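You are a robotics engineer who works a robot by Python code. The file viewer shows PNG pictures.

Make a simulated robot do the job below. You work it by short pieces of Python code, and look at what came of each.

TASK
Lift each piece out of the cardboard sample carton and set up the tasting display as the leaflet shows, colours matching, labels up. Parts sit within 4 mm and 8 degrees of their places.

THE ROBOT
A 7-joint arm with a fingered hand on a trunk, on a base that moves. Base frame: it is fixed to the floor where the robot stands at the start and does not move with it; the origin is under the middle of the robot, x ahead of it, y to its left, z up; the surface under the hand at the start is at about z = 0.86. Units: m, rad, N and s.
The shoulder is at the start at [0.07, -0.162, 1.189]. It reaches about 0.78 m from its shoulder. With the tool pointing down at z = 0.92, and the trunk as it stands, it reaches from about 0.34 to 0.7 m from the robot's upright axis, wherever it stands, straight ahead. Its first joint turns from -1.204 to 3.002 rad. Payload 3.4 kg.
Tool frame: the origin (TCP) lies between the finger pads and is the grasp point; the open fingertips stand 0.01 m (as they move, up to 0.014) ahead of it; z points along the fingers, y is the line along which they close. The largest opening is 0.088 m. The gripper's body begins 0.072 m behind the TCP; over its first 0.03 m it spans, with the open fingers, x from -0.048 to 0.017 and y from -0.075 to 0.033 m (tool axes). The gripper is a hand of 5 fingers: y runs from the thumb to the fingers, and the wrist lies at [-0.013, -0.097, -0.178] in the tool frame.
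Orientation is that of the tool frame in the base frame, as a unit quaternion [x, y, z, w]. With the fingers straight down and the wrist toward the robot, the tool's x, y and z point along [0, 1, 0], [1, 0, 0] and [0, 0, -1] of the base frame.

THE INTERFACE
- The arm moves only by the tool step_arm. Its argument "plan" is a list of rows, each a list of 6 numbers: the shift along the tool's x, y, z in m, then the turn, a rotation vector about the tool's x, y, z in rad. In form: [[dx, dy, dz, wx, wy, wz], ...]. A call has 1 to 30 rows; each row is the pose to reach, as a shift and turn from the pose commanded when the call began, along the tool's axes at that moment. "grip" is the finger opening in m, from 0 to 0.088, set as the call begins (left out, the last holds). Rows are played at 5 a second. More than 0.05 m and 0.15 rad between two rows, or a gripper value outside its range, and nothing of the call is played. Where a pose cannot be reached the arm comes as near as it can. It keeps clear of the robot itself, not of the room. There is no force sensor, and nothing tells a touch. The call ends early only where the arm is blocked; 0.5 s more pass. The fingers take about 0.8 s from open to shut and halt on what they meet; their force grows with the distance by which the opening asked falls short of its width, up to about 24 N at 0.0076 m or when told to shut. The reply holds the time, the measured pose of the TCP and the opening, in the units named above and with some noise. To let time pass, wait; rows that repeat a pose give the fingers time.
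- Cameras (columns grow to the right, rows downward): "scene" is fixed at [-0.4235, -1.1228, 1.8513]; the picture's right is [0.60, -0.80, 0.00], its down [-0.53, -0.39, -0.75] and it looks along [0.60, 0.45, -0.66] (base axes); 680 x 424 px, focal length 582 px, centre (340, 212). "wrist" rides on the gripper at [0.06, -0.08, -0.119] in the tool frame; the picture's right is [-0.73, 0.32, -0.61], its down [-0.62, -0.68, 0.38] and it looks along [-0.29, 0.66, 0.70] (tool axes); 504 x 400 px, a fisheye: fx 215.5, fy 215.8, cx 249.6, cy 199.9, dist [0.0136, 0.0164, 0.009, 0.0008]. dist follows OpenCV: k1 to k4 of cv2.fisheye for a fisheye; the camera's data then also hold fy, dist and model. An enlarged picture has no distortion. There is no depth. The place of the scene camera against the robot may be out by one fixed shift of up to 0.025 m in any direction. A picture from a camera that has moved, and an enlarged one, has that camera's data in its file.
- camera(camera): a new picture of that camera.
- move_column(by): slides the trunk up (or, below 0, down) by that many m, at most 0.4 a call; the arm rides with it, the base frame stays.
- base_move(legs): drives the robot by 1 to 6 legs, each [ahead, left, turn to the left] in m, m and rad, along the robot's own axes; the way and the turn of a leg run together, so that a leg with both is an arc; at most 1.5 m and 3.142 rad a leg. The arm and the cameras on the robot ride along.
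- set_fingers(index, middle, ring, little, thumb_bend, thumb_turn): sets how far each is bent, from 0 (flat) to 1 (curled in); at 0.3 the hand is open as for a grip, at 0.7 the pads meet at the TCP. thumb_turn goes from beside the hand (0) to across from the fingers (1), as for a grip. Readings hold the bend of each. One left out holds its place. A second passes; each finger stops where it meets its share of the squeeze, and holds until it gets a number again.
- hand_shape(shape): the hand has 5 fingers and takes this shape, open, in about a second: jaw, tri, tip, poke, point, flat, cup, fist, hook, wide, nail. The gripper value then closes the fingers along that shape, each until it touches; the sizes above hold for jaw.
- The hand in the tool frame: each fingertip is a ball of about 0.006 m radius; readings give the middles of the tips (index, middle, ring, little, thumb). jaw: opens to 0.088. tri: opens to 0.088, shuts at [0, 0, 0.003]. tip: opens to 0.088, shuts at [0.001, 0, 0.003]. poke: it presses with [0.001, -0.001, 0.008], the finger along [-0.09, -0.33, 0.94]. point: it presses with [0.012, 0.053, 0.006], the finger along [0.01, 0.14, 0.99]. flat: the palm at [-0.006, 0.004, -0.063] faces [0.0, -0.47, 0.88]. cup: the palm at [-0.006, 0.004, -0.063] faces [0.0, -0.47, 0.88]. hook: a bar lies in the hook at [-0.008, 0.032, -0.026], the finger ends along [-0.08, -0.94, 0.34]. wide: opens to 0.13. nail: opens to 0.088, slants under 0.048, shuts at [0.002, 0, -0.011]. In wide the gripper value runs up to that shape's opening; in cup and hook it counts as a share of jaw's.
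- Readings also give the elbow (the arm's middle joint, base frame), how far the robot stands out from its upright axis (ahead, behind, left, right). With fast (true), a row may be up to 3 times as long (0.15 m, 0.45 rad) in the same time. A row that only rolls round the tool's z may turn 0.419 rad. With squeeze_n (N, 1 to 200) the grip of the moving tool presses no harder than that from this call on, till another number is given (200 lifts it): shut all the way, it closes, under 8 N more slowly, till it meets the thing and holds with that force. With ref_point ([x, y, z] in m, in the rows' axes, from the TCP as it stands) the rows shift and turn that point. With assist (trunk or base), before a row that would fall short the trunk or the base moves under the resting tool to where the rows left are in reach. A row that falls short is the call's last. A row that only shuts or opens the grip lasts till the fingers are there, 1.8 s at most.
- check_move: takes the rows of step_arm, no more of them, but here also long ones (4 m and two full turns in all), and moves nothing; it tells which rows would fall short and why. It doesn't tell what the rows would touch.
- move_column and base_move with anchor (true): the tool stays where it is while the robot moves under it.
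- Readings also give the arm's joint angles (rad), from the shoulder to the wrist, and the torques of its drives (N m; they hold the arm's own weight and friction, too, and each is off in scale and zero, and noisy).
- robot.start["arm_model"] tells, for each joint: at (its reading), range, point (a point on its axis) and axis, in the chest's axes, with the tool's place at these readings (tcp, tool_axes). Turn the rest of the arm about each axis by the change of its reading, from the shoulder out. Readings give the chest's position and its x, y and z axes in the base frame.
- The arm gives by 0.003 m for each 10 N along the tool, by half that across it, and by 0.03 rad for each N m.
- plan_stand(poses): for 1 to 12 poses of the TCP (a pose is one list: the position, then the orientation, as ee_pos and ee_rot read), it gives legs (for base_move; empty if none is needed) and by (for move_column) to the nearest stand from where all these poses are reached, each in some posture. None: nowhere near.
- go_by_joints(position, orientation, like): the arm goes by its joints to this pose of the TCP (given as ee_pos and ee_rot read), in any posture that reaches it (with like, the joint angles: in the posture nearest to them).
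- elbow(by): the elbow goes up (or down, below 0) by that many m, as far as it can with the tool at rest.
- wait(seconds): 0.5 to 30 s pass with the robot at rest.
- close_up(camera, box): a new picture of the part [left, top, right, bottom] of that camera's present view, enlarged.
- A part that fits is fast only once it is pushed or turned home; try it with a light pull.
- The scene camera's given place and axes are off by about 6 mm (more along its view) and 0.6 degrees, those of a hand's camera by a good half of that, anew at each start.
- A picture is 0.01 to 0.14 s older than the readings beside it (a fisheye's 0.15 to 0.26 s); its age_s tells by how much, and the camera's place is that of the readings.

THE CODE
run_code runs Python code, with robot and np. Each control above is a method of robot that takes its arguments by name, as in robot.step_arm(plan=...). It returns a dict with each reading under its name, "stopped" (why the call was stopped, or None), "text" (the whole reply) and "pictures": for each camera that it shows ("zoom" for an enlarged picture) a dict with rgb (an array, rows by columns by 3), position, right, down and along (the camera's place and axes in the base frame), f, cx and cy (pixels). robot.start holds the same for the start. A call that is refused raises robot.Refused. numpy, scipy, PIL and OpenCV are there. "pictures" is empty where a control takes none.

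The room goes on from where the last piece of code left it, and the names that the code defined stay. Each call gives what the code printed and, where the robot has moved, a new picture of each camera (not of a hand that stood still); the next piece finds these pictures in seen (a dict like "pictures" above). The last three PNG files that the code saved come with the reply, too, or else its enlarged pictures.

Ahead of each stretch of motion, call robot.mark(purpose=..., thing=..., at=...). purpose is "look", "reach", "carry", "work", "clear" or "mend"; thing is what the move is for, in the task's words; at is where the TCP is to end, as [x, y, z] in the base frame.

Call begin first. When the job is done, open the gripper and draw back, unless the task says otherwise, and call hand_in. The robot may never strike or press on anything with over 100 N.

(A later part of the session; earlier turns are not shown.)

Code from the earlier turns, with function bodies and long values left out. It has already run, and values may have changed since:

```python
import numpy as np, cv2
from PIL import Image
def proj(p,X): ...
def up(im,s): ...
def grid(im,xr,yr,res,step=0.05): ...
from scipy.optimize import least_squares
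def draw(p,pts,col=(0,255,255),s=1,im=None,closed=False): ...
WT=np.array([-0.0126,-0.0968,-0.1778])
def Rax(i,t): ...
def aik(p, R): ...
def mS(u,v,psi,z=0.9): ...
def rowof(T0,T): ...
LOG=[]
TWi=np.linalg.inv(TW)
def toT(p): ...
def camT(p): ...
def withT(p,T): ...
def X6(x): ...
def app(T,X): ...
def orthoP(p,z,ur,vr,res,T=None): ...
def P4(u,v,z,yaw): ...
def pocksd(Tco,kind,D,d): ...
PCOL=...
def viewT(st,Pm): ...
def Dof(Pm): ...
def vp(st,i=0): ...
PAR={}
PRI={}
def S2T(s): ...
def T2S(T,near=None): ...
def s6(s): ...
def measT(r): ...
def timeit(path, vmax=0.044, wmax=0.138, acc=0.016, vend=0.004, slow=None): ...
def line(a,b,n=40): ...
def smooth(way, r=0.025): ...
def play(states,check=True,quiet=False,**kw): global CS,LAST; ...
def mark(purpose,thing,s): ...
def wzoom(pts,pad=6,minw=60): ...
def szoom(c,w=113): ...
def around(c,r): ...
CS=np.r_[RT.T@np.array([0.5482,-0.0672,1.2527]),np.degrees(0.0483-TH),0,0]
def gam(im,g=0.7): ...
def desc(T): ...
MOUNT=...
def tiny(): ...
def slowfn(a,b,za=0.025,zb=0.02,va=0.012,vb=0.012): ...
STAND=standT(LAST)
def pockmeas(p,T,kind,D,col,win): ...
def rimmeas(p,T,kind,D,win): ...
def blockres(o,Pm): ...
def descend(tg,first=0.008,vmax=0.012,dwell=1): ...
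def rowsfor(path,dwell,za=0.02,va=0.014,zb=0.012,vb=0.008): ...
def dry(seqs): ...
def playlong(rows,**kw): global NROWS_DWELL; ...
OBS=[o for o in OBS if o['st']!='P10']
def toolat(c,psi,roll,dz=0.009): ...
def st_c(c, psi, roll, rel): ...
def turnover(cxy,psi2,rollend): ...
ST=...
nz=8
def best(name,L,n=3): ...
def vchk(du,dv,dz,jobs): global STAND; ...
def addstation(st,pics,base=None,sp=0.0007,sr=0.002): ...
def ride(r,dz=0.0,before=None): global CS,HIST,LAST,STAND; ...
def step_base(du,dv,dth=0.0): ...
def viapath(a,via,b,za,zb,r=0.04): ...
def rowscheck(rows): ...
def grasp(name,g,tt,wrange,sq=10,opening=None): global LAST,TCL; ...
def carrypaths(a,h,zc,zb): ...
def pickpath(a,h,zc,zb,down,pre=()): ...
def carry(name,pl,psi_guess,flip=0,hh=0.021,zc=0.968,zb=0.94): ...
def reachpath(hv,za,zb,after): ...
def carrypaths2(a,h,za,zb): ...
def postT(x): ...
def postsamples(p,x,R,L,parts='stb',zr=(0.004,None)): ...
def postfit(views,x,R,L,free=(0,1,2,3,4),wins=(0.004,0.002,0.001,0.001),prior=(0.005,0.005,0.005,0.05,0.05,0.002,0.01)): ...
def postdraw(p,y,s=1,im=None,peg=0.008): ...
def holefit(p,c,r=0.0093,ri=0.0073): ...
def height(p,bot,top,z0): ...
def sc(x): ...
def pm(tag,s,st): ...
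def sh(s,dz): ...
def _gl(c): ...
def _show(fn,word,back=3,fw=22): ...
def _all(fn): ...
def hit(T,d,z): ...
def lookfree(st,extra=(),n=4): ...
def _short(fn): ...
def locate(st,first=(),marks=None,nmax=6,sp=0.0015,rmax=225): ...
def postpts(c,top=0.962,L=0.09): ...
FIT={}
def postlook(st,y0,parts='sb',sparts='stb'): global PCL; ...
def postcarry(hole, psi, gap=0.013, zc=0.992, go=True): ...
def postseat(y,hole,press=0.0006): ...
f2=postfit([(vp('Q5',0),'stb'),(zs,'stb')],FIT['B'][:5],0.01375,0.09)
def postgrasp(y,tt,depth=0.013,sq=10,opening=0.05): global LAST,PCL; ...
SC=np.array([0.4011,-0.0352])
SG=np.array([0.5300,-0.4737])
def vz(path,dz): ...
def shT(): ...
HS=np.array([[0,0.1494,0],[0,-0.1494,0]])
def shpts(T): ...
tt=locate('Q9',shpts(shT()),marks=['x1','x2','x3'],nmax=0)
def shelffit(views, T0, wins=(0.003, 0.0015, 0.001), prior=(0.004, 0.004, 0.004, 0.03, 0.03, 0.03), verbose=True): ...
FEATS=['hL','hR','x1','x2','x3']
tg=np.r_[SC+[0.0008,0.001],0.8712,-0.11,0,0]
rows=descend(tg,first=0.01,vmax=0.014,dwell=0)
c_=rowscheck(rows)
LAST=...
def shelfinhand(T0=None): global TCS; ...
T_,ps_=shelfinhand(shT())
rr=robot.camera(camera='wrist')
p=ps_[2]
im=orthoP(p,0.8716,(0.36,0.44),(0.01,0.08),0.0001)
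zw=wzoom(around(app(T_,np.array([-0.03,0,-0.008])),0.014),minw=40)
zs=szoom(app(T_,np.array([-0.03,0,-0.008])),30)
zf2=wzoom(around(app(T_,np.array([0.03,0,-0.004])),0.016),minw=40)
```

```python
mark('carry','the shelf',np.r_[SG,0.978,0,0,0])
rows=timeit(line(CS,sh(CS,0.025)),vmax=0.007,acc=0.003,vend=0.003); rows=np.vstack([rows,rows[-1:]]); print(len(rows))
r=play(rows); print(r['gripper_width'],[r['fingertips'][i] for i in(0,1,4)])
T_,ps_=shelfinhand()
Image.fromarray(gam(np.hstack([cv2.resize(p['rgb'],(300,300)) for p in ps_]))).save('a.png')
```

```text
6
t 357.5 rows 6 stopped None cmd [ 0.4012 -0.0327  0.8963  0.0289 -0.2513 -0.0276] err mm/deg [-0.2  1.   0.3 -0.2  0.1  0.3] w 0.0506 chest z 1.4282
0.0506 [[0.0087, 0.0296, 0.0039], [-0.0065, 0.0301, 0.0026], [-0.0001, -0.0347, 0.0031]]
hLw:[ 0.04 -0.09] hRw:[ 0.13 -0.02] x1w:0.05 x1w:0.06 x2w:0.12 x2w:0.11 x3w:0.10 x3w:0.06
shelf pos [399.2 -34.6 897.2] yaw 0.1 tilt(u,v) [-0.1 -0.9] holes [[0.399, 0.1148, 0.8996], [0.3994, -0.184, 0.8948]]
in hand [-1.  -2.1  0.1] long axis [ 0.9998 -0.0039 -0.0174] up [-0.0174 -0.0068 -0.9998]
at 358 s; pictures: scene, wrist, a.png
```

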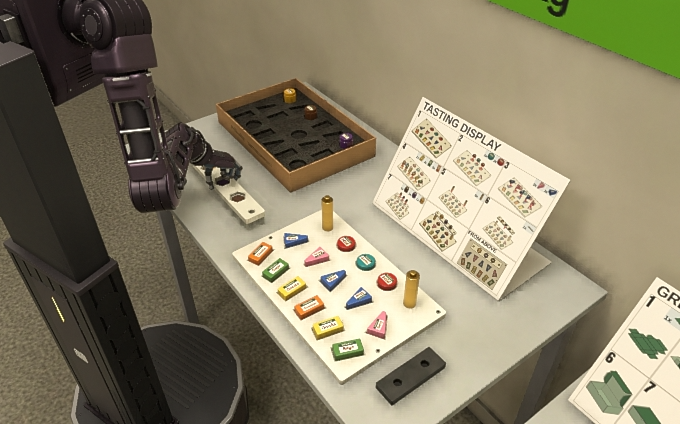

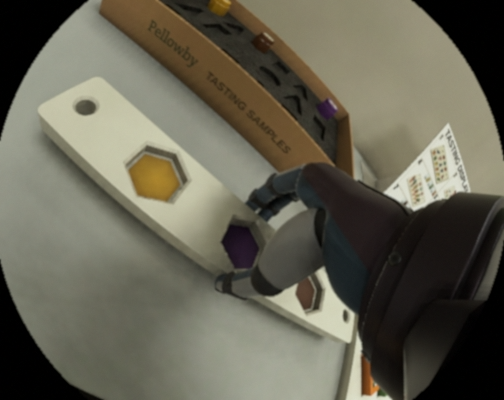

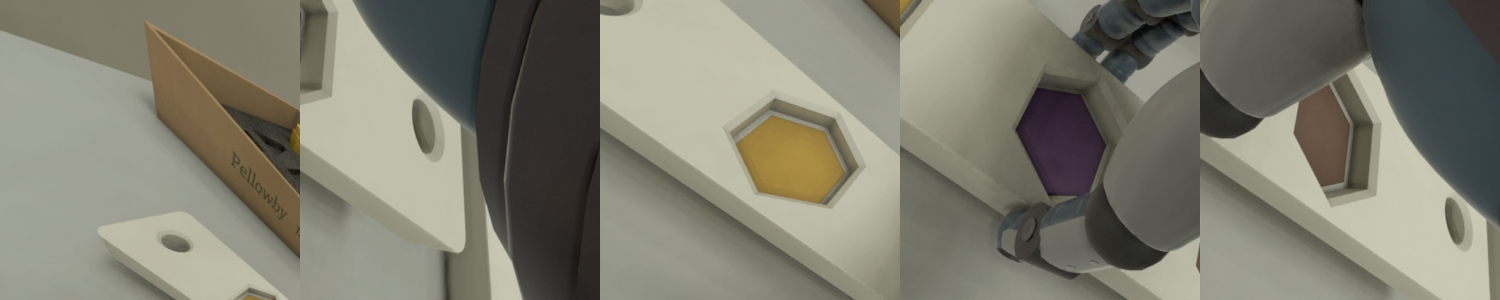

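```python
SG=(FIT['L'][:2]+FIT['R'][:2])/2; yawG=np.degrees(np.arctan2(-(FIT['L'][0]-FIT['R'][0]),FIT['L'][1]-FIT['R'][1])); print(SG,yawG)
Tl=S2T(CS)@MOUNT@X6(PAR['he'])@TCS
pl=T2S(P4(SG[0],SG[1],1.002,yawG)@np.linalg.inv(Tl)@S2T(CS),0); print(np.round(pl,4))
def mixs(p,t): s=CS+(pl-CS)*t; s[:3]=p; return s
p2=smooth([CS,mixs([0.405,-0.036,0.95],0.1),mixs([0.435,-0.075,1.012],0.3),mixs([0.50,-0.25,1.016],0.7),mixs(np.r_[pl[:2]+[0,0.01],1.016],1),pl],0.05)
rows=timeit(p2,vmax=0.036,wmax=0.1,acc=0.008,vend=0.002,slow=slowfn(p2[0],p2[-1],0.0,0.012,0.014,0.007)); rows=np.vstack([rows]+[rows[-1:]]*2); print(len(rows))
print(np.round(rows[:,:3],3).tolist())
c_=rowscheck(rows); c2_=dry([(p2,20),(line(pl,sh(pl,-0.03)),3)]); print(c_,c2_)
if c_.startswith('every') and c2_.startswith('every') and len(rows)<=30:
    r=playlong(rows); print(r['joint angles'],r['gripper_width'],[r['fingertips'][i] for i in(0,1,4)])
    T_,ps_=shelfinhand()
    Image.fromarray(gam(np.hstack([cv2.resize(p['rgb'],(300,300)) for p in ps_]))).save('a.png')
```

```text
[ 0.52974745 -0.4737118 ] 0.041498712209076964
[ 0.5319 -0.4727  1.002  -0.1844 -0.9979  0.3913]
22
[[0.402, -0.033, 0.904], [0.403, -0.034, 0.92], [0.407, -0.04, 0.942], [0.416, -0.05, 0.97], [0.429, -0.071, 0.996], [0.444, -0.1, 1.01], [0.456, -0.133, 1.013], [0.469, -0.166, 1.014], [0.481, -0.2, 1.015], [0.493, -0.233, 1.016], [0.502, -0.268, 1.016], [0.508, -0.303, 1.016], [0.513, -0.338, 1.016], [0.519, -0.374, 1.016], [0.524, -0.408, 1.016], [0.527, -0.434, 1.015], [0.53, -0.454, 1.014], [0.532, -0.465, 1.011], [0.532, -0.47, 1.006], [0.532, -0.473, 1.002], [0.532, -0.473, 1.002], [0.532, -0.473, 1.002]]
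every row is in reach every row is in reach
t 362.8 rows 22 stopped None cmd [ 0.5319 -0.4727  1.002  -0.1844 -0.9979  0.3913] err mm/deg [ 1.8 -1.2  0.3 -0.3  0.   0.2] w 0.0508 chest z 1.4297
[-0.742, 0.986, 0.449, 1.468, 1.136, -0.541, -0.002] 0.0508 [[0.0078, 0.0287, 0.0027], [-0.0065, 0.0301, 0.0026], [-0.0001, -0.0347, 0.0031]]
hLw:[ 0.03 -0.05] hRw:[ 0.06 -0.02] x1w:0.08 x1w:0.08 x2w:0.10 x2w:0.16 x3w:0.09 x3w:0.03
shelf pos [ 530.5 -475.4 1003.2] yaw -0.2 tilt(u,v) [0.2 0.1] holes [[0.5311, -0.326, 1.0029], [0.5299, -0.6248, 1.0034]]
in hand [-1.  -2.2  0.5] long axis [ 0.9998 -0.0038 -0.0185] up [-0.0185 -0.0046 -0.9998]
at 363 s; pictures: scene, wrist, a.png
```

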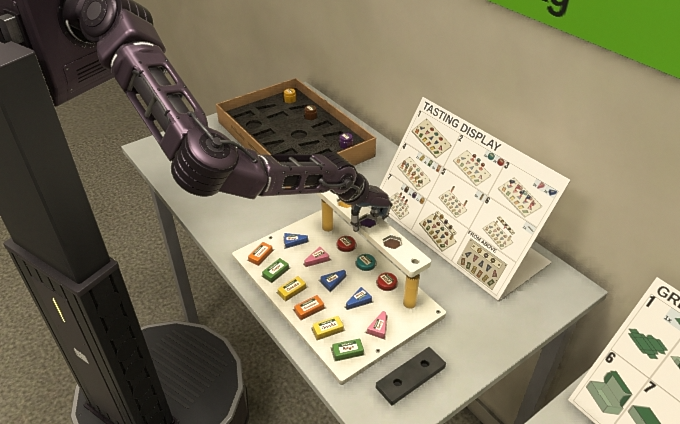

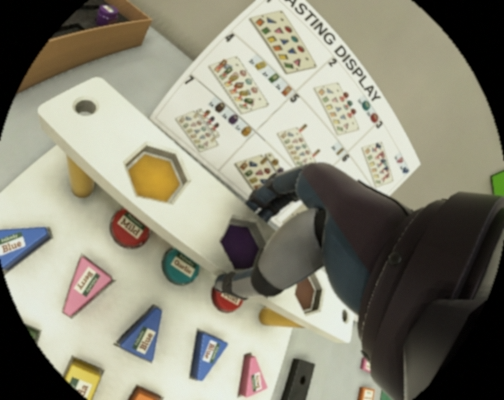

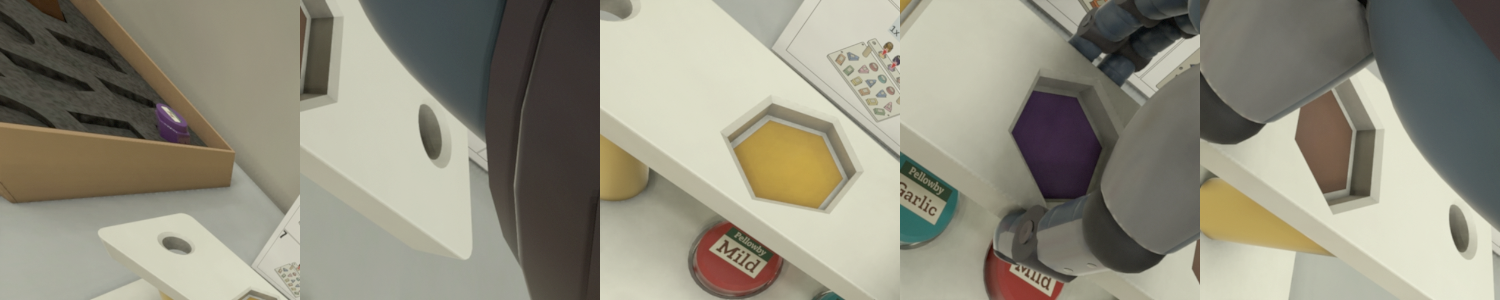

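```python
def shelflook(st,marks=None):
    Tc=camT(toT(robot.camera(camera='wrist')['pictures']['wrist']))@X6(PAR['he']); T0=Tc@TCS
    tt=locate(st,shpts(T0),marks=marks or ['blueF@','berryR@','blueR@','blueL@','berryL@','sageF@','goudaF@','chedM@','goudaB@','sageM@'],nmax=7)
    T0=viewT(st,PAR)@TCS; V=[(vp(st,i),[FEATS[i]]) for i in range(5)]
    Tw=shelffit(V,T0)
    zR=szoom(app(Tw,np.array([0,-0.125,-0.01])),62); zL=szoom(app(Tw,np.array([0,0.135,-0.01])),55)
    for z_,i in ((zL,0),(zR,1)):
        try:
            hf=holefit(z_,app(Tw,HS[i])); print('scene hole',i,'minus wrist',np.round((hf[0]-app(Tw,HS[i]))*1000,2),round(hf[1]*1000,2),hf[2])
        except Exception as e_: print('no hole',i)
    Tb=shelffit(V+[(zR,['hR','x3']),(zL,['hL','x1'])],Tw)
    ims=[]
    for z_,i,k in ((zL,0,'L'),(zR,1,'R')):
        a=np.linspace(0,2*np.pi,40); im=draw(z_,app(Tb,HS[i]+np.c_[0.0093*np.cos(a),0.0093*np.sin(a),0*a])); ims.append(postdraw(z_,FIT[k],im=im))
    Image.fromarray(gam(np.hstack(ims))).save('a.png'); return Tw,Tb
Tw,Tb=shelflook('Q10')
print('pegs',np.round(FIT['L'][:2],4),np.round(FIT['R'][:2],4))
```

```text
Q10 ['berryR@', 'blueR@', 'blueL@'] 3 blocks, med 0.02 true-cmd [ 1.4 -0.7  0.7 -0.2 -0.1  0.1]
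hLw:[ 0.03 -0.1 ] hRw:[ 0.12 -0.  ] x1w:0.06 x1w:0.07 x2w:0.09 x2w:0.13 x3w:0.10 x3w:0.05
shelf pos [ 531.  -474.4 1002.3] yaw -0.1 tilt(u,v) [0.3 0. ] holes [[0.5314, -0.325, 1.0022], [0.5307, -0.6238, 1.0024]]
scene hole 0 minus wrist [1.66 1.85 0.  ] 7.27 7
scene hole 1 minus wrist [0.44 0.31 0.  ] 7.36 38
hLw:[-0.1  -0.69] hRw:[ 0.17 -0.28] x1w:0.16 x1w:0.18 x2w:0.17 x2w:0.12 x3w:0.16 x3w:0.12 hRs:[-0.11  0.14] x3s:0.11 x3s:0.29 x1s:0.15 x1s:0.10
shelf pos [ 531.2 -474.3 1002.6] yaw -0.1 tilt(u,v) [ 0.8 -0. ] holes [[0.5315, -0.3249, 1.0026], [0.5309, -0.6237, 1.0025]]
pegs [ 0.5296 -0.3245] [ 0.5299 -0.623 ]
at 363 s; pictures: a.png
```

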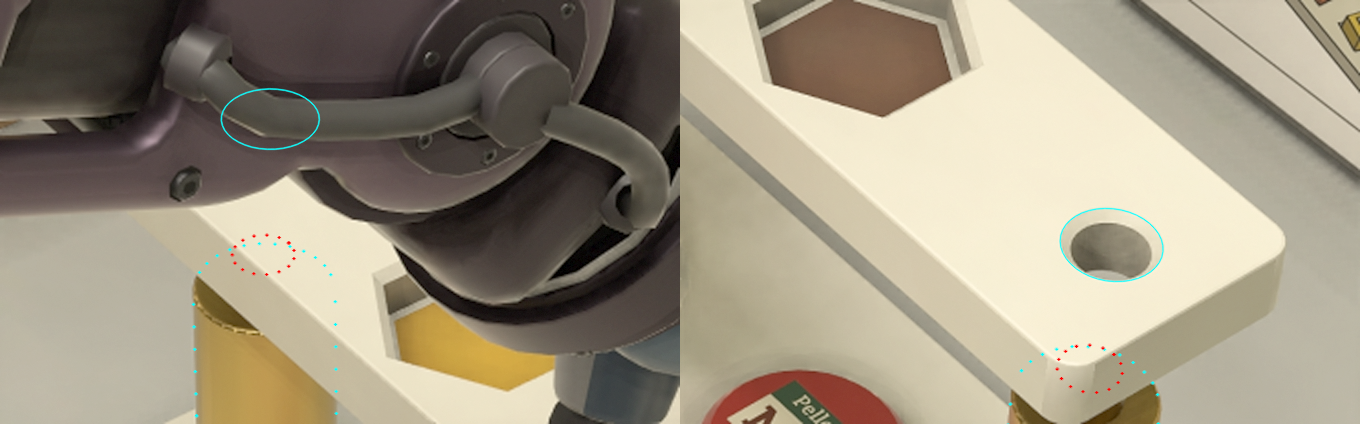

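```python
def shelfgo(Tnow,ztop,gain=1.0):
    G=P4(SG[0]+0.0001,SG[1],ztop,yawG); tg=T2S(G@np.linalg.inv(Tnow)@S2T(CS),CS[3]); d=tg-CS; d[[0,1,3,4,5]]*=gain
    print('shift',np.round(np.r_[d[:3]*1000,d[3:]],2)); return CS+d
Tm=Tw@X6(np.zeros(6)); Tm[:3,3]=(Tw[:3,3]+Tb[:3,3])/2
tg=shelfgo(Tm,0.9895)
m=tg.copy(); m[2]=CS[2]-0.007
rows=timeit(smooth([CS,m,tg],0.003),vmax=0.006,acc=0.003,vend=0.0015); rows=np.vstack([rows]+[rows[-1:]]*2); print(len(rows),rowscheck(rows))
r=play(rows)
Tw,Tb=shelflook('Q11')
```

```text
shift [ -1.26   0.64 -12.94   0.18   0.03  -0.26]
5 every row is in reach
t 364.0 rows 5 stopped None cmd [ 0.5306 -0.4721  0.9891 -0.0075 -0.964   0.1298] err mm/deg [ 0.4 -0.1  1.   0.1  0.4  0. ] w 0.0508 chest z 1.4297
Q11 ['berryR@', 'blueR@', 'blueL@'] 3 blocks, med 0.02 true-cmd [1.2 0.4 1.8 0.2 0.3 0.1]
hLw:[ 0.01 -0.08] hRw:[0.12 0.03] x1w:0.07 x1w:0.06 x2w:0.10 x2w:0.15 x3w:0.09 x3w:0.05
shelf pos [ 529.6 -472.6  990.4] yaw 0.4 tilt(u,v) [-0.1 -0.1] holes [[0.5286, -0.3232, 0.9908], [0.5306, -0.622, 0.99]]
scene hole 0 minus wrist [-2.52  1.19  0.  ] 7.72 9
scene hole 1 minus wrist [-1.44 -1.87  0.  ] 7.36 38
hLw:[ 0.08 -0.  ] hRw:[-0.33  0.35] x1w:0.28 x1w:0.19 x2w:0.34 x2w:0.45 x3w:0.20 x3w:0.15 hRs:[-0.06 -1.06] x3s:0.85 x3s:0.13 x1s:0.11 x1s:0.15
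shelf pos [ 529.4 -473.   990.3] yaw 0.4 tilt(u,v) [-0.8 -0.4] holes [[0.5283, -0.3236, 0.9912], [0.5305, -0.6224, 0.9894]]
at 364 s; pictures: scene, wrist, a.png
```

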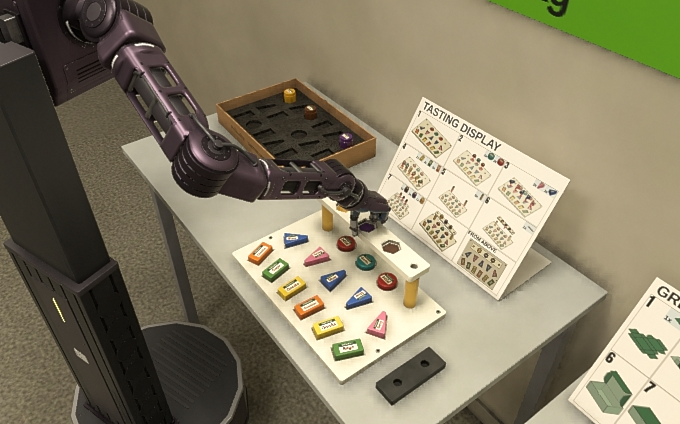

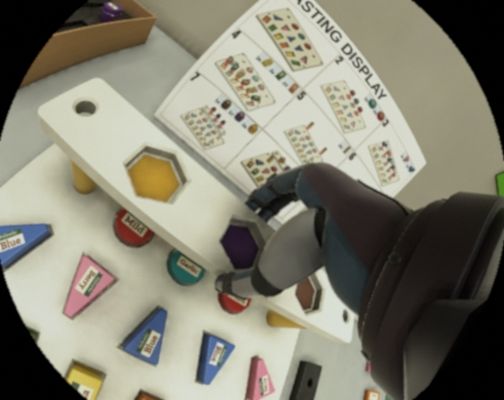

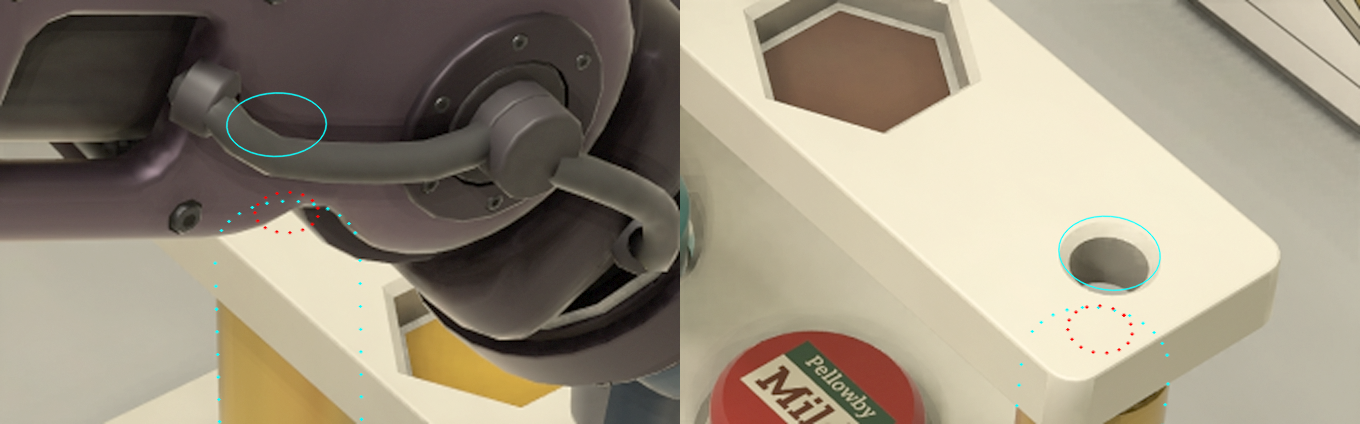

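```python
def shelfjoint(st):
    Tc0=viewT(st,PAR); V=[(vp(st,i),[FEATS[i]]) for i in range(5)]
    Tw=shelffit(V,Tc0@TCS,verbose=False); Tcs=np.linalg.inv(Tc0)@Tw
    zR=szoom(app(Tw,np.array([0,-0.125,-0.01])),62); zL=szoom(app(Tw,np.array([0,0.09,-0.01])),55); zM=szoom(app(Tw,np.array([0,0,0.])),55)
    Ts=shelffit([(zR,['hR','x3']),(zL,['hL','x1']),(zM,['x2'])],Tw,wins=(0.003,0.0015,0.001,0.001),prior=(0.002,0.002,0.002,0.01,0.01,0.01))
    ob=[o for o in OBS if o['st']==st]; D=Dof(PAR); Ms=[]
    for p,ft in ((zR,'x3'),(zL,'x1'),(zM,'x2')):
        Tx=P4(PAR[ft][0],PAR[ft][1],0,np.degrees(PAR[ft][2]))
        try:
            d,I=rimmeas(p,Ts@Tx,'x',D,0.0008)
            if len(d)>15: k=np.linspace(0,len(d)-1,min(len(d),30)).astype(int); Ms.append((p,d[k],I[k],Tx))
        except Exception: pass
    hf=holefit(zR,app(Ts,HS[1])); uvh=proj(zR,hf[0]-[0,0,0.002])
    # posts in the wrist camera: silhouette edges
    PW=[]
    for k in 'LR':
        y=FIT[k]; pw=withT(wzoom(np.vstack([around(y[:3]-[0,0,0.09],0.016),around(y[:3]-[0,0,0.035],0.016)])),Tc0)
        f=postfit([(pw,'sb')],y[:5],0.01375,0.09,free=(0,1)); print('post',k,'wrist minus scene',np.round((f['y']-y)[:2]*1000,2),f['n'],round(f['med'],2),np.round(f['sd']*1000,2)); PW.append((pw,f['y'],f['n'][0]))
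    key='st_'+st; x0=PAR[key].copy()
    def parts(x):
        Pm=dict(PAR); Pm[key]=x; Tc=viewT(st,Pm); T=Tc@Tcs
        R_=[0.35*blockres(o,Pm) for o in ob]+[x/PRI[key][1]]
        R_.append((proj(zR,app(T,HS[1]-[0,0,0.002]))-uvh)*np.linalg.norm(T[:3,3]-zR['position'])/zR['f']/0.00015)
        for p,d,I,Tx in Ms:
            S=pocksd(np.linalg.inv(T@Tx)@camT(p),'x',D,d); R_.append(0.35*S[I,np.arange(S.shape[1])]/0.0003)
        for (pw,yw,n_),k in zip(PW,'LR'):
            if n_>40:
                b=app(Tc@np.linalg.inv(Tc0),yw[:3]-[0,0,0.085]); e=b-(FIT[k][:3]-[0,0,0.085]); v=b-Tc[:3,3]; v/=np.linalg.norm(v); R_.append((e-(e@v)*v)/0.0004)
        return R_
    x=least_squares(lambda x:np.concatenate(parts(x)),x0,loss='soft_l1',x_scale=0.001).x
    print([round(float(np.median(abs(r_))),2) for r_ in parts(x)],np.round((x-x0)*1000,1))
    Pm=dict(PAR); Pm[key]=x; T=viewT(st,Pm)@Tcs
    print('joint',desc(T),'hole ends below',np.round(app(T,HS-[0,0,0.016]),4).tolist(),'pegs',np.round(FIT['L'][:2],4),np.round(FIT['R'][:2],4))
    a=np.linspace(0,2*np.pi,40); im=draw(zR,app(T,HS[1]+np.c_[0.0093*np.cos(a),0.0093*np.sin(a),0*a]))
    Image.fromarray(gam(np.hstack([im]+[postdraw(pw,yw)[40:464] for pw,yw,_ in PW]))).save('a.png'); return T
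Tj=shelfjoint('Q11')
```

```text
hRs:[ 0.02 -0.02] x3s:0.07 x3s:0.07 x1s:0.05 x1s:0.13 x2s:0.09 x2s:0.09
shelf pos [ 528.7 -474.   990.8] yaw 0.4 tilt(u,v) [-0.3 -0.6] holes [[0.5276, -0.3246, 0.9923], [0.5298, -0.6234, 0.9892]]
post L wrist minus scene [0.3  0.28] [41] 0.06 [0.05 0.07]
post R wrist minus scene [0.25 0.12] [44] 0.04 [0.05 0.09]
[0.26, 0.19, 0.28, 0.54, 2.66, 0.07, 0.18, 0.29, 0.5, 0.75] [-0.4 -1.1  0.   4.2 -1.6 -0.7]
joint pos [ 529.3 -473.3  990.3] yaw 0.3 tilt(u,v) [-0.2 -0.4] hole ends below [[0.5285, -0.3238, 0.9753], [0.5303, -0.6226, 0.9733]] pegs [ 0.5296 -0.3245] [ 0.5299 -0.623 ]
at 364 s; pictures: a.png
```

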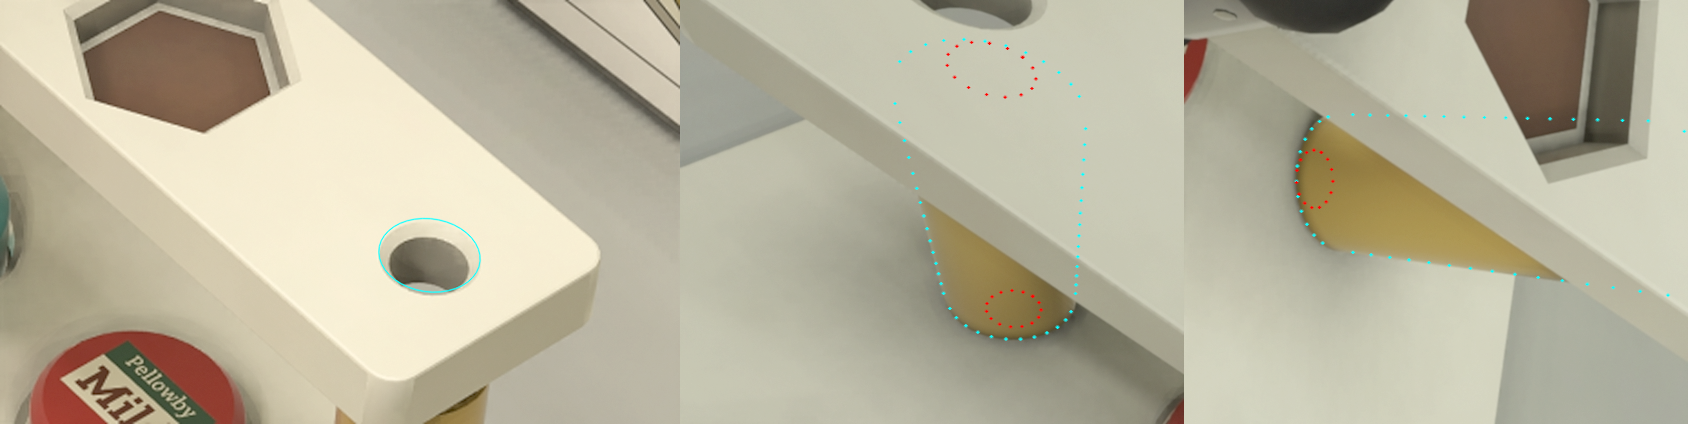

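```python
OBS[:]=[o for o in OBS if o['st']!='Q11']
T_,ps_=shelfinhand()
Tw,Tb=shelflook('Q12',marks=['blueF@','berryR@','blueR@','blueL@','berryL@','sageF@','goudaF@','chedM@','goudaB@','sageM@','mildL@','garlic@'])
Tj=shelfjoint('Q12')
print(LAST['ee_pos'],LAST['ee_rot'],np.round(T2S(measT(LAST),0),4))
```

```text
hLw:[ 0.02 -0.1 ] hRw:[0.11 0.02] x1w:0.05 x1w:0.07 x2w:0.09 x2w:0.14 x3w:0.11 x3w:0.05
shelf pos [ 529.2 -474.   989.7] yaw 0.3 tilt(u,v) [-0.1 -0.2] holes [[0.5283, -0.3246, 0.9901], [0.5301, -0.6234, 0.9893]]
in hand [-0.9 -2.2  0.5] long axis [ 0.9999 -0.0041 -0.014 ] up [-0.0141 -0.0047 -0.9999]
Q12 ['berryR@', 'blueR@', 'mildL@', 'garlic@', 'blueL@'] 3 blocks, med 0.01 true-cmd [1.2 0.4 1.8 0.2 0.3 0.1]
hLw:[ 0.02 -0.11] hRw:[0.12 0.02] x1w:0.06 x1w:0.07 x2w:0.10 x2w:0.14 x3w:0.11 x3w:0.05
shelf pos [ 529.6 -472.6  990.4] yaw 0.4 tilt(u,v) [-0.1 -0.1] holes [[0.5286, -0.3232, 0.9908], [0.5306, -0.622, 0.99]]
scene hole 0 minus wrist [-2.43  0.99  0.  ] 7.75 9
scene hole 1 minus wrist [-1.45 -1.85  0.  ] 7.36 38
hLw:[ 0.08 -0.02] hRw:[-0.34  0.34] x1w:0.28 x1w:0.22 x2w:0.26 x2w:0.44 x3w:0.21 x3w:0.15 hRs:[-0.06 -1.06] x3s:0.88 x3s:0.13 x1s:0.12 x1s:0.16
shelf pos [ 529.4 -473.   990.3] yaw 0.4 tilt(u,v) [-0.8 -0.4] holes [[0.5283, -0.3236, 0.9912], [0.5305, -0.6224, 0.9894]]
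hRs:[ 0.01 -0.02] x3s:0.09 x3s:0.08 x1s:0.06 x1s:0.11 x2s:0.09 x2s:0.08
shelf pos [ 528.7 -474.   990.8] yaw 0.4 tilt(u,v) [-0.2 -0.6] holes [[0.5277, -0.3246, 0.9923], [0.5297, -0.6234, 0.9893]]
post L wrist minus scene [0.29 0.26] [41] 0.08 [0.06 0.07]
post R wrist minus scene [0.27 0.11] [44] 0.03 [0.05 0.08]
[0.27, 0.18, 0.28, 0.53, 2.38, 0.08, 0.21, 0.22, 0.49, 0.75] [-0.4 -1.2  0.   4.3 -1.5 -0.8]
joint pos [ 529.3 -473.4  990.3] yaw 0.3 tilt(u,v) [-0.1 -0.4] hole ends below [[0.5285, -0.3239, 0.9753], [0.5303, -0.6226, 0.9733]] pegs [ 0.5296 -0.3245] [ 0.5299 -0.623 ]
[0.3719, -0.6055, 0.9901] [0.802, 0.597, -0.005, 0.002] [ 0.531  -0.4722  0.9901  0.1264 -0.5966  0.1583]
at 364 s; pictures: a.png
```

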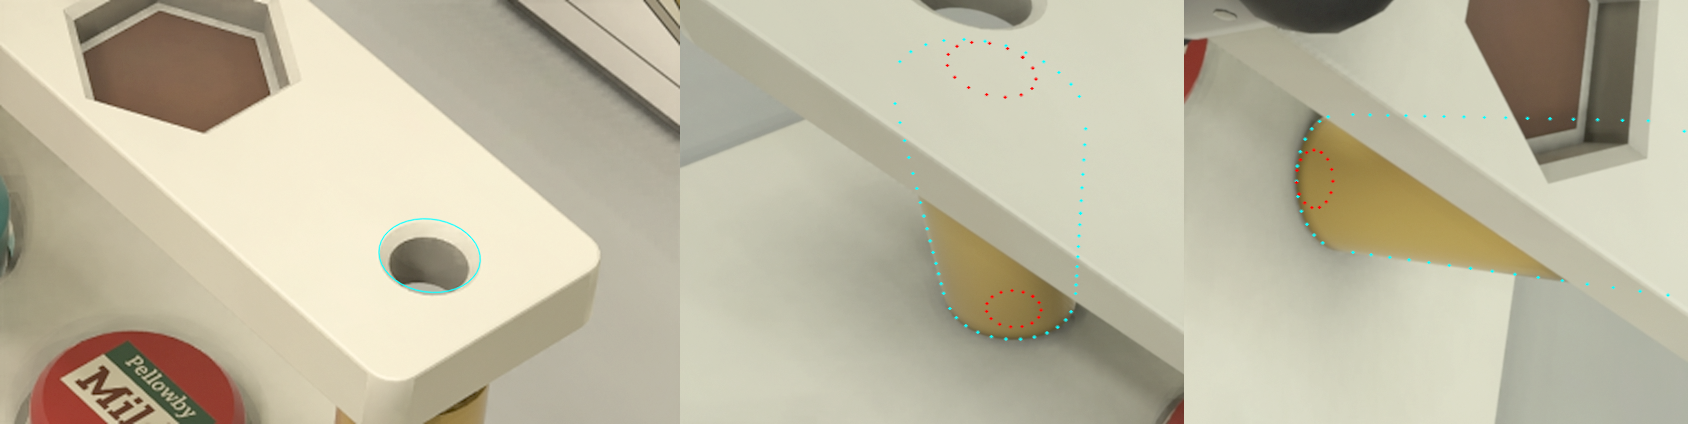

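```python
p=vp('Q5',0); y=f2['y']; a=np.linspace(0,2*np.pi,60); c=proj(p,y[:3]+[0,0,0.005]); S_=5
im=up(gam(p['rgb']),S_)
for h_,r_,col in ((0.0,0.0065,(0,255,255)),(0.009,0.0055,(255,0,0)),(0.011,0.0055,(0,0,255))):
    uv=(proj(p,y[:3]+np.c_[r_*np.cos(a),r_*np.sin(a),0*a+h_])+0.5)*S_-0.5
    for q in uv: cv2.circle(im,tuple(np.round(q).astype(int)),1,col,-1)
x0,y0_=(c*S_).astype(int); Image.fromarray(im[y0_-300:y0_+300,x0-300:x0+300]).save('a.png')
```

```text
at 364 s; pictures: a.png
```

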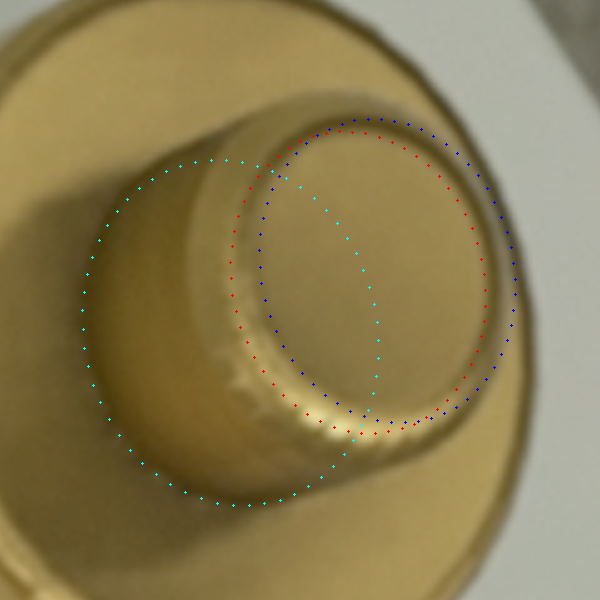

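```python
tg=shelfgo(Tj,0.9772,gain=0.8)
m=tg.copy(); m[2]=CS[2]-0.0015
rows=np.array([m]+[m+(tg-m)*t for t in (0.25,0.55,0.85,1,1,1)]); print(rowscheck(rows))
r=play(rows); print(r['gripper_width'])
T_,ps_=shelfinhand()
tt=locate('Q13',shpts(T_),marks=['blueF@','berryR@','blueR@','blueL@','berryL@'],nmax=7)
Tj=shelfjoint('Q13')
```

```text
shift [  0.42  -0.29 -13.1   -0.24  -0.32   0.12]
every row is in reach
t 365.5 rows 7 stopped None cmd [ 0.531  -0.4724  0.976  -0.251  -1.2819  0.2461] err mm/deg [ 1.3  0.1  1.2 -0.2  0.  -0.2] w 0.0496 chest z 1.4298
0.0496
hLw:[ 0.01 -0.1 ] hRw:[0.07 0.02] x1w:0.06 x1w:0.06 x2w:0.09 x2w:0.18 x3w:0.11 x3w:0.03
shelf pos [ 529.2 -473.6  977.8] yaw 0.1 tilt(u,v) [ 0.1 -0.1] holes [[0.5289, -0.3242, 0.978], [0.5294, -0.623, 0.9776]]
in hand [-1.5 -2.2  0.3] long axis [ 0.9997 -0.0078 -0.0226] up [-0.0226  0.0001 -0.9997]
Q13 ['berryR@', 'blueR@', 'blueL@'] 3 blocks, med 0.02 true-cmd [ 1.4  0.6  2.  -0.1  0.  -0.2]
hRs:[ 0.02 -0.02] x3s:0.09 x3s:0.06 x1s:0.10 x1s:0.05 x2s:0.12 x2s:0.09
shelf pos [ 529.5 -474.2  978.6] yaw 0.1 tilt(u,v) [-0.3 -0. ] holes [[0.5293, -0.3248, 0.9787], [0.5298, -0.6236, 0.9785]]
post L wrist minus scene [0.29 0.29] [37] 0.06 [0.06 0.07]
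post R wrist minus scene [0.27 0.15] [35] 0.04 [0.05 0.1 ]
[0.02, 0.09, 0.07, 0.11, 0.33, 0.13, 0.21, 0.11] [-0.1 -0.4  0.2  1.8 -0.2  0.1]
joint pos [ 530.2 -473.4  977.8] yaw 0.1 tilt(u,v) [ 0.  -0.1] hole ends below [[0.53, -0.324, 0.9621], [0.5305, -0.6228, 0.9615]] pegs [ 0.5296 -0.3245] [ 0.5299 -0.623 ]
at 366 s; pictures: scene, wrist, a.png
```

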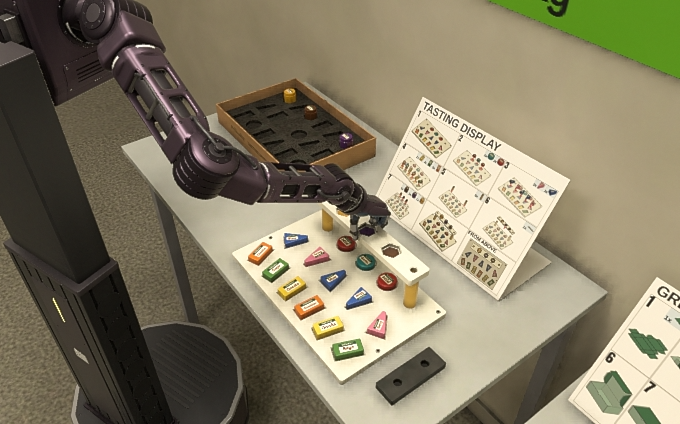

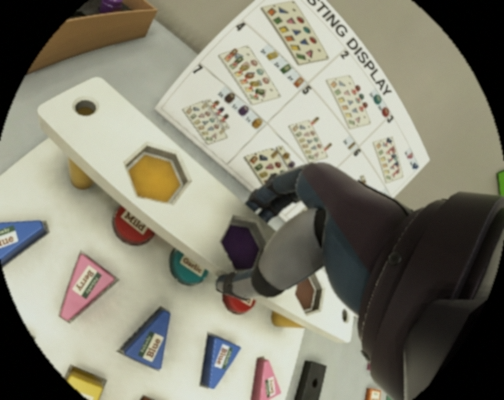

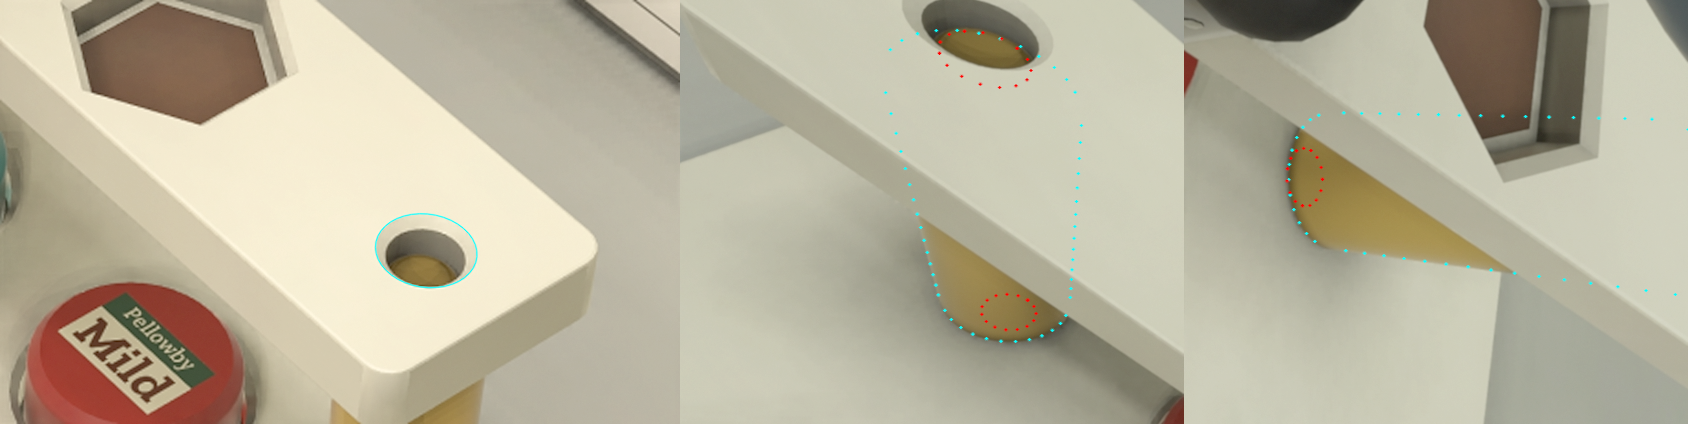

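```python
print(ST.shape,nz,[ (np.round(np.unique(ST[:,i]).min(),3),np.round(np.unique(ST[:,i]).max(),3),len(np.unique(ST[:,i]))) for i in range(4)])
okS=(np.hypot(ST[:,0]-0.31,ST[:,1]-0.27)>=0.33)&(ST[:,0]<=0.171)
JP={'honey':(0.7766,0.2221),'chutney':(0.7718,0.0994),'fig':(0.7659,-0.0871)}; JG={'honey':(0.53,-0.3937),'fig':(0.53,-0.4735),'chutney':(0.53,-0.5532)}
Mj={}
for n_ in JP:
    Mj[n_]={psi:(mS(*JP[n_],psi,0.905),mS(*JG[n_],psi,0.99)) for psi in (-30,30,90)}
tot=np.min([np.max([np.minimum(*Mj[n_][psi]) for psi in (-30,30,90)],0) for n_ in JP],0); tot=np.where(okS,tot,-1)
for i in np.argsort(-tot)[:12]:
    print(np.round(ST[i]*[1,1,57.3,1],3),round(tot[i],2),{n_:[(psi,round(float(Mj[n_][psi][0][i]),2),round(float(Mj[n_][psi][1][i]),2)) for psi in (-30,30,90) if min(Mj[n_][psi][0][i],Mj[n_][psi][1][i])>0.05] for n_ in JP})
tiny()
```

```text
(12480, 4) 8 [(np.float64(-0.06), np.float64(0.18), 13), (np.float64(-0.3), np.float64(0.05), 15), (np.float64(-0.349), np.float64(0.873), 8), (np.float64(1.17), np.float64(1.38), 8)]
[ 0.12   0.    30.002  1.29 ] 0.24 {'honey': [(30, 0.32, 0.24)], 'chutney': [(-30, 0.24, 0.53)], 'fig': [(-30, 0.3, 0.5), (30, 0.72, 0.16)]}
[ 0.12  -0.025 30.002  1.26 ] 0.22 {'honey': [(30, 0.25, 0.23)], 'chutney': [(-30, 0.22, 0.49)], 'fig': [(-30, 0.25, 0.48), (30, 0.63, 0.16)]}
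[ 0.08   0.025 30.002  1.23 ] 0.22 {'honey': [(30, 0.24, 0.22)], 'chutney': [(-30, 0.23, 0.48)], 'fig': [(-30, 0.32, 0.56), (30, 0.57, 0.11)]}
[ 0.1    0.    30.002  1.23 ] 0.22 {'honey': [(30, 0.31, 0.22)], 'chutney': [(-30, 0.22, 0.47)], 'fig': [(-30, 0.27, 0.53), (30, 0.56, 0.12)]}
[ 0.14  -0.025 20.001  1.23 ] 0.21 {'honey': [(30, 0.23, 0.27)], 'chutney': [(-30, 0.21, 0.51), (30, 0.58, 0.15)], 'fig': [(-30, 0.23, 0.41), (30, 0.57, 0.26)]}
[ 0.1   -0.05  40.003  1.26 ] 0.21 {'honey': [(30, 0.22, 0.21)], 'chutney': [(-30, 0.23, 0.4)], 'fig': [(-30, 0.32, 0.44), (30, 0.63, 0.08)]}
[ 0.12  -0.025 30.002  1.23 ] 0.21 {'honey': [(30, 0.36, 0.21)], 'chutney': [(-30, 0.21, 0.46)], 'fig': [(-30, 0.22, 0.48), (30, 0.57, 0.13)]}
[ 0.12   0.    30.002  1.26 ] 0.21 {'honey': [(30, 0.46, 0.22)], 'chutney': [(-30, 0.21, 0.48)], 'fig': [(-30, 0.25, 0.5), (30, 0.63, 0.13)]}
[ 0.16  -0.025 20.001  1.23 ] 0.2 {'honey': [(30, 0.4, 0.21)], 'chutney': [(-30, 0.2, 0.47), (30, 0.57, 0.13)], 'fig': [(-30, 0.2, 0.37), (30, 0.58, 0.25)]}
[ 0.1   -0.05  40.003  1.23 ] 0.2 {'honey': [(30, 0.33, 0.2)], 'chutney': [(-30, 0.2, 0.38)], 'fig': [(-30, 0.32, 0.41), (30, 0.52, 0.05)]}
[ 0.1   -0.025 40.003  1.29 ] 0.19 {'honey': [(30, 0.25, 0.19)], 'chutney': [(-30, 0.26, 0.43)], 'fig': [(-30, 0.37, 0.45), (30, 0.73, 0.05)]}
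[ 0.14  -0.025 30.002  1.23 ] 0.19 {'honey': [(30, 0.56, 0.2)], 'chutney': [(-30, 0.2, 0.42)], 'fig': [(-30, 0.19, 0.43), (30, 0.57, 0.12)]}
at 366 s; pictures: t.png
```

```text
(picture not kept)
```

```python
def virt(s,new):
    D=P4(STAND[0],STAND[1],STAND[3],STAND[2])@np.linalg.inv(P4(new[0],new[1],new[3],new[2])); return T2S(D@S2T(s),s[3]+STAND[2]-new[2])
def jpath(a,b,za,zb,bul=0.0):
    a,b=s6(a),s6(b); a1=a.copy(); a1[2]=za; b1=b.copy(); b1[2]=zb; hi=max(za,zb); W=[a,a1]
    for t in np.linspace(0,1,11)[1:-1]:
        m=a1+(b1-a1)*t; m[0]+=bul*4*t*(1-t); m[2]=hi-(hi-zb)*np.clip((t-0.5)/0.5,0,1)-(hi-za)*np.clip((0.5-t)/0.5,0,1); W.append(m)
    return smooth(W+[b1,b],0.025)
def trip(new,psis,upto):
    S=[]; cur=None
    for n_ in ('chutney','fig','honey'):
        psi=psis[n_]; pk=np.r_[JP[n_],0.905,psi-1.5,0,0]; pl=np.r_[JG[n_],0.992,psi,0,0]
        if cur is None:
            v0=virt(sh(pk,0.045),new); p=jpath(CS,v0,1.02,v0[2]); S+=[p[i] for i in np.linspace(0,len(p)-1,5).astype(int)[1:]]
        else:
            p=jpath(cur,pk,1.035,0.96); S+=[virt(p[i],new) for i in np.linspace(0,len(p)-1,5).astype(int)[1:-1]]
        S+=[virt(pk,new)]
        p=jpath(pk,pl,0.965,1.025); S+=[virt(p[i],new) for i in np.linspace(0,len(p)-1,5).astype(int)[1:-1]]+[virt(sh(pl,0.03),new),virt(pl,new)]; cur=pl
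    S=S[:upto]
    return len(S),robot.check_move(plan=[rowof(S2T(CS),S2T(s)) for s in S])['text'].split('\n')[0][:170]
for new,psis in (((0.12,0.0,30,1.28),dict(chutney=-30,fig=-30,honey=30)),((0.13,-0.01,26,1.27),dict(chutney=-30,fig=-30,honey=30)),((0.145,-0.025,20,1.245),dict(chutney=30,fig=30,honey=30)),((0.145,-0.025,20,1.245),dict(chutney=-30,fig=30,honey=30)),((0.145,-0.025,20,1.245),dict(chutney=-30,fig=-30,honey=30))):
    for upto in (28,23,19):
        try: print(new,psis,trip(new,psis,upto)); break
        except robot.Refused as e_: print('refused',str(e_)[:80])
tiny()
```

```text
(0.12, 0.0, 30, 1.28) {'chutney': -30, 'fig': -30, 'honey': 30} (28, 'every row is in reach')
(0.13, -0.01, 26, 1.27) {'chutney': -30, 'fig': -30, 'honey': 30} (28, 'would fall short: row 8 (row 8: joint 3, 6 at its end (1 is at the shoulder); short by 0.2 m and 0.0 rad; another posture of the arm reaches the last pose; with assist th')
(0.145, -0.025, 20, 1.245) {'chutney': 30, 'fig': 30, 'honey': 30} (28, 'every row is in reach')
(0.145, -0.025, 20, 1.245) {'chutney': -30, 'fig': 30, 'honey': 30} (28, 'would fall short: row 8, 9, 10, 11 (row 8: joint 3, 6 at its end (1 is at the shoulder); short by 0.184 m and 0.0 rad; another posture of the arm reaches the last pose; w')
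(0.145, -0.025, 20, 1.245) {'chutney': -30, 'fig': -30, 'honey': 30} (28, 'would fall short: row 8, 9, 10, 11 (row 8: joint 3, 6 at its end (1 is at the shoulder); short by 0.184 m and 0.0 rad; another posture of the arm reaches the last pose; w')
at 366 s; pictures: scene, wrist, t.png
```

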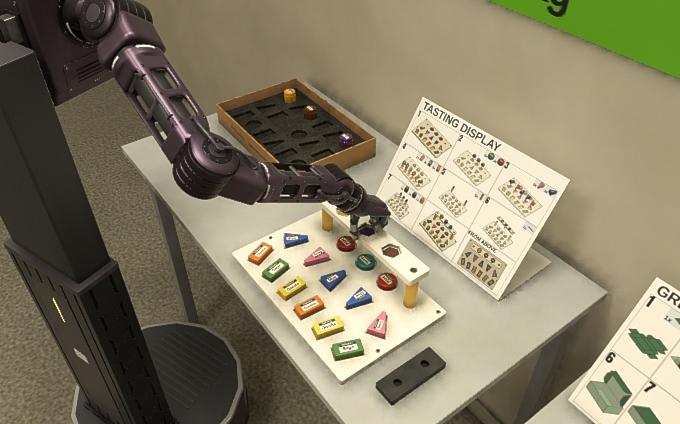

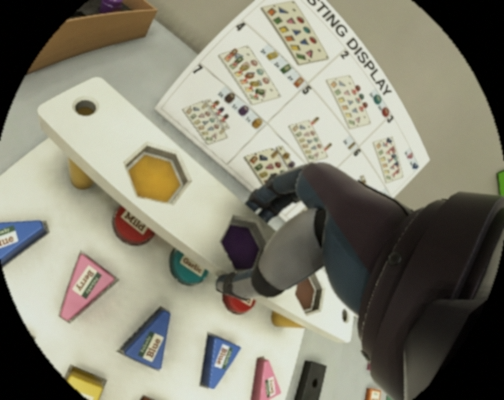

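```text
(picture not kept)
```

```python
def armclear(s,st):
    T=S2T(s); c=np.array([st[0],st[1],st[3]]); Rc=Rax(2,np.array(np.radians(st[2])))
    r_=aik(Rc.T@(T[:3,3]-c),Rc.T@T[:3,:3])
    if r_ is None: return None
    Q,m,El=r_; El=El@Rc.T+c; W=T[:3,3]+T[:3,:3]@WT; k=np.where(m>0)[0]
    if len(k)==0: return None
    lo=np.array([0.502,-0.65,0.87]); hi=np.array([0.558,-0.298,1.006]); d=[]
    for e in El[k]:
        P_=e+(W-e)*np.linspace(0,1,8)[:,None]; d.append(np.linalg.norm(P_-np.clip(P_,lo,hi),axis=1).min())
    d=np.array(d); i=k[d.argmin()]; j=k[m[k].argmax()]
    return 'worst %.3f (m %.2f, elbow %s)  best-margin %.3f (m %.2f elbow %s) min elbow z %.3f'%(d.min(),m[i],np.round(El[i],2),d[m[k].argmax()],m[j],np.round(El[j],2),El[k][:,2].min())
new=(0.145,-0.025,20,1.245)
for n_ in JP:
    print(n_,'pick ',armclear(np.r_[JP[n_],0.908,28.5,0,0],new)); print(n_,'place',armclear(np.r_[JG[n_],0.995,30,0,0],new))
print('mid',armclear(np.r_[0.68,-0.15,0.99,30,0,0],new)); print('mid',armclear(np.r_[0.61,-0.28,1.025,30,0,0],new))
for l in LOG:
    if 'elbow' in l:
        s=T2S(measT(l),0)
        if s[0]>0.62 and s[2]<0.9 and -10<s[3]<70: print(np.round(s[:4],2),'elbow',np.round(app(TWi,np.array(l['elbow'])),2),'chest z',l['chest position'][2])
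tiny()
```

```text
honey pick  worst 0.296 (m 0.29, elbow [ 0.52 -0.03  1.12])  best-margin 0.309 (m 0.29 elbow [ 0.54 -0.03  1.16]) min elbow z 1.099
honey place worst 0.174 (m 0.01, elbow [ 0.19 -0.44  1.16])  best-margin 0.174 (m 0.41 elbow [ 0.46 -0.33  1.41]) min elbow z 1.094
chutney pick  worst 0.155 (m 0.32, elbow [ 0.53 -0.16  1.08])  best-margin 0.223 (m 0.68 elbow [ 0.57 -0.17  1.19]) min elbow z 1.022
chutney place worst 0.174 (m 0.03, elbow [ 0.24 -0.45  1.18])  best-margin 0.174 (m 0.53 elbow [ 0.3  -0.45  1.31]) min elbow z 1.150
fig pick  worst 0.057 (m 0.23, elbow [ 0.46 -0.27  1.04])  best-margin 0.154 (m 0.79 elbow [ 0.52 -0.32  1.19]) min elbow z 0.994
fig place worst 0.174 (m 0.00, elbow [ 0.2  -0.45  1.17])  best-margin 0.174 (m 0.45 elbow [ 0.29 -0.44  1.36]) min elbow z 1.120
mid worst 0.093 (m 0.00, elbow [ 0.41 -0.35  1.06])  best-margin 0.174 (m 0.48 elbow [ 0.43 -0.41  1.2 ]) min elbow z 1.062
mid worst 0.164 (m 0.02, elbow [ 0.31 -0.42  1.09])  best-margin 0.197 (m 0.39 elbow [ 0.3  -0.46  1.22]) min elbow z 1.095
at 366 s; pictures: t.png
```

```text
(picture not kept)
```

```python
new=(0.146,-0.025,STAND[2],1.247); print(STAND)
hvJ=np.r_[JP['chutney'],0.948,28.5,0,0]; v0=virt(hvJ,new); print(np.round(v0,3))
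a1=sh(CS,0.055); p1=smooth([CS,a1,np.r_[(a1[:2]+v0[:2])/2,(a1[2]+v0[2])/2+0.01,(a1[3]+v0[3])/2,0,0],v0],0.03)
rows=rowsfor(p1,0,zb=0.0); c_=rowscheck(rows); print(len(rows),c_); print(np.round(rows[:5,:3],3).tolist())
if c_.startswith('every'):
    mark('clear','the shelf',sh(CS,0.05)); play([CS],grip=0.068)
    mark('reach','the brown chutney jar',np.r_[JP['chutney'],0.909,28.5,0,0]); r=playlong(rows); print(r['joint angles'])
    step_base(new[0]-STAND[0],new[1]-STAND[1]); print(np.round(CS,4))
tiny()
```

```text
(np.float64(0.07593904080405507), np.float64(-0.044970569061999414), np.float64(19.43092168181755), np.float64(1.426))
[ 0.702  0.079  1.127 28.5    0.    -0.   ]
18 every row is in reach
[[0.531, -0.472, 0.986], [0.531, -0.472, 1.001], [0.533, -0.465, 1.025], [0.544, -0.431, 1.04], [0.556, -0.391, 1.048]]
t 366.9 rows 1 stopped None cmd [ 0.531  -0.4724  0.976  -0.251  -1.2819  0.2461] err mm/deg [ 0.9 -0.1  1.7 -0.2  0.  -0.2] w 0.0688 chest z 1.4298
t 371.7 rows 18 stopped None cmd [ 0.7017  0.0794  1.127  28.5     0.      0.    ] err mm/deg [-1.9 -1.6 -1.7  0.1 -0.1  0.3] w 0.0688 chest z 1.4281
[0.899, 0.379, -0.803, 1.353, 0.548, -1.243, 0.483]
t 373.2 None stand [ 0.152 -0.02  19.328  1.428] err [  1.5 -13.4  -2.1  -0.1  -0.    0.4] w 0.0688
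[ 0.7715  0.111   1.127  28.5573  0.     -0.    ]
at 373 s; pictures: scene, wrist, t.png
```

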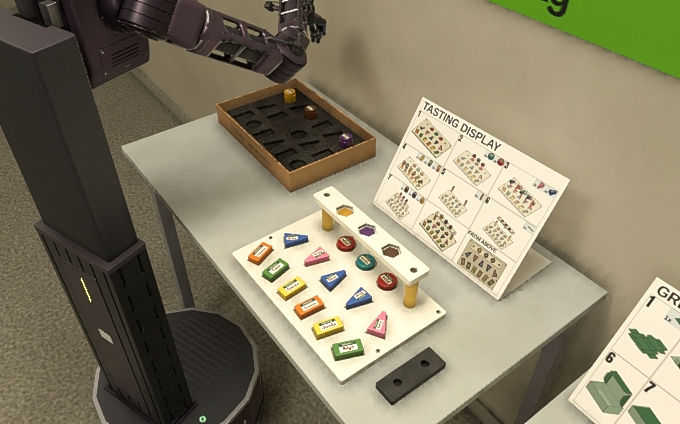

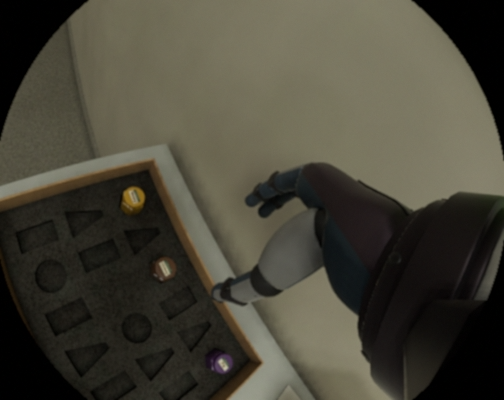

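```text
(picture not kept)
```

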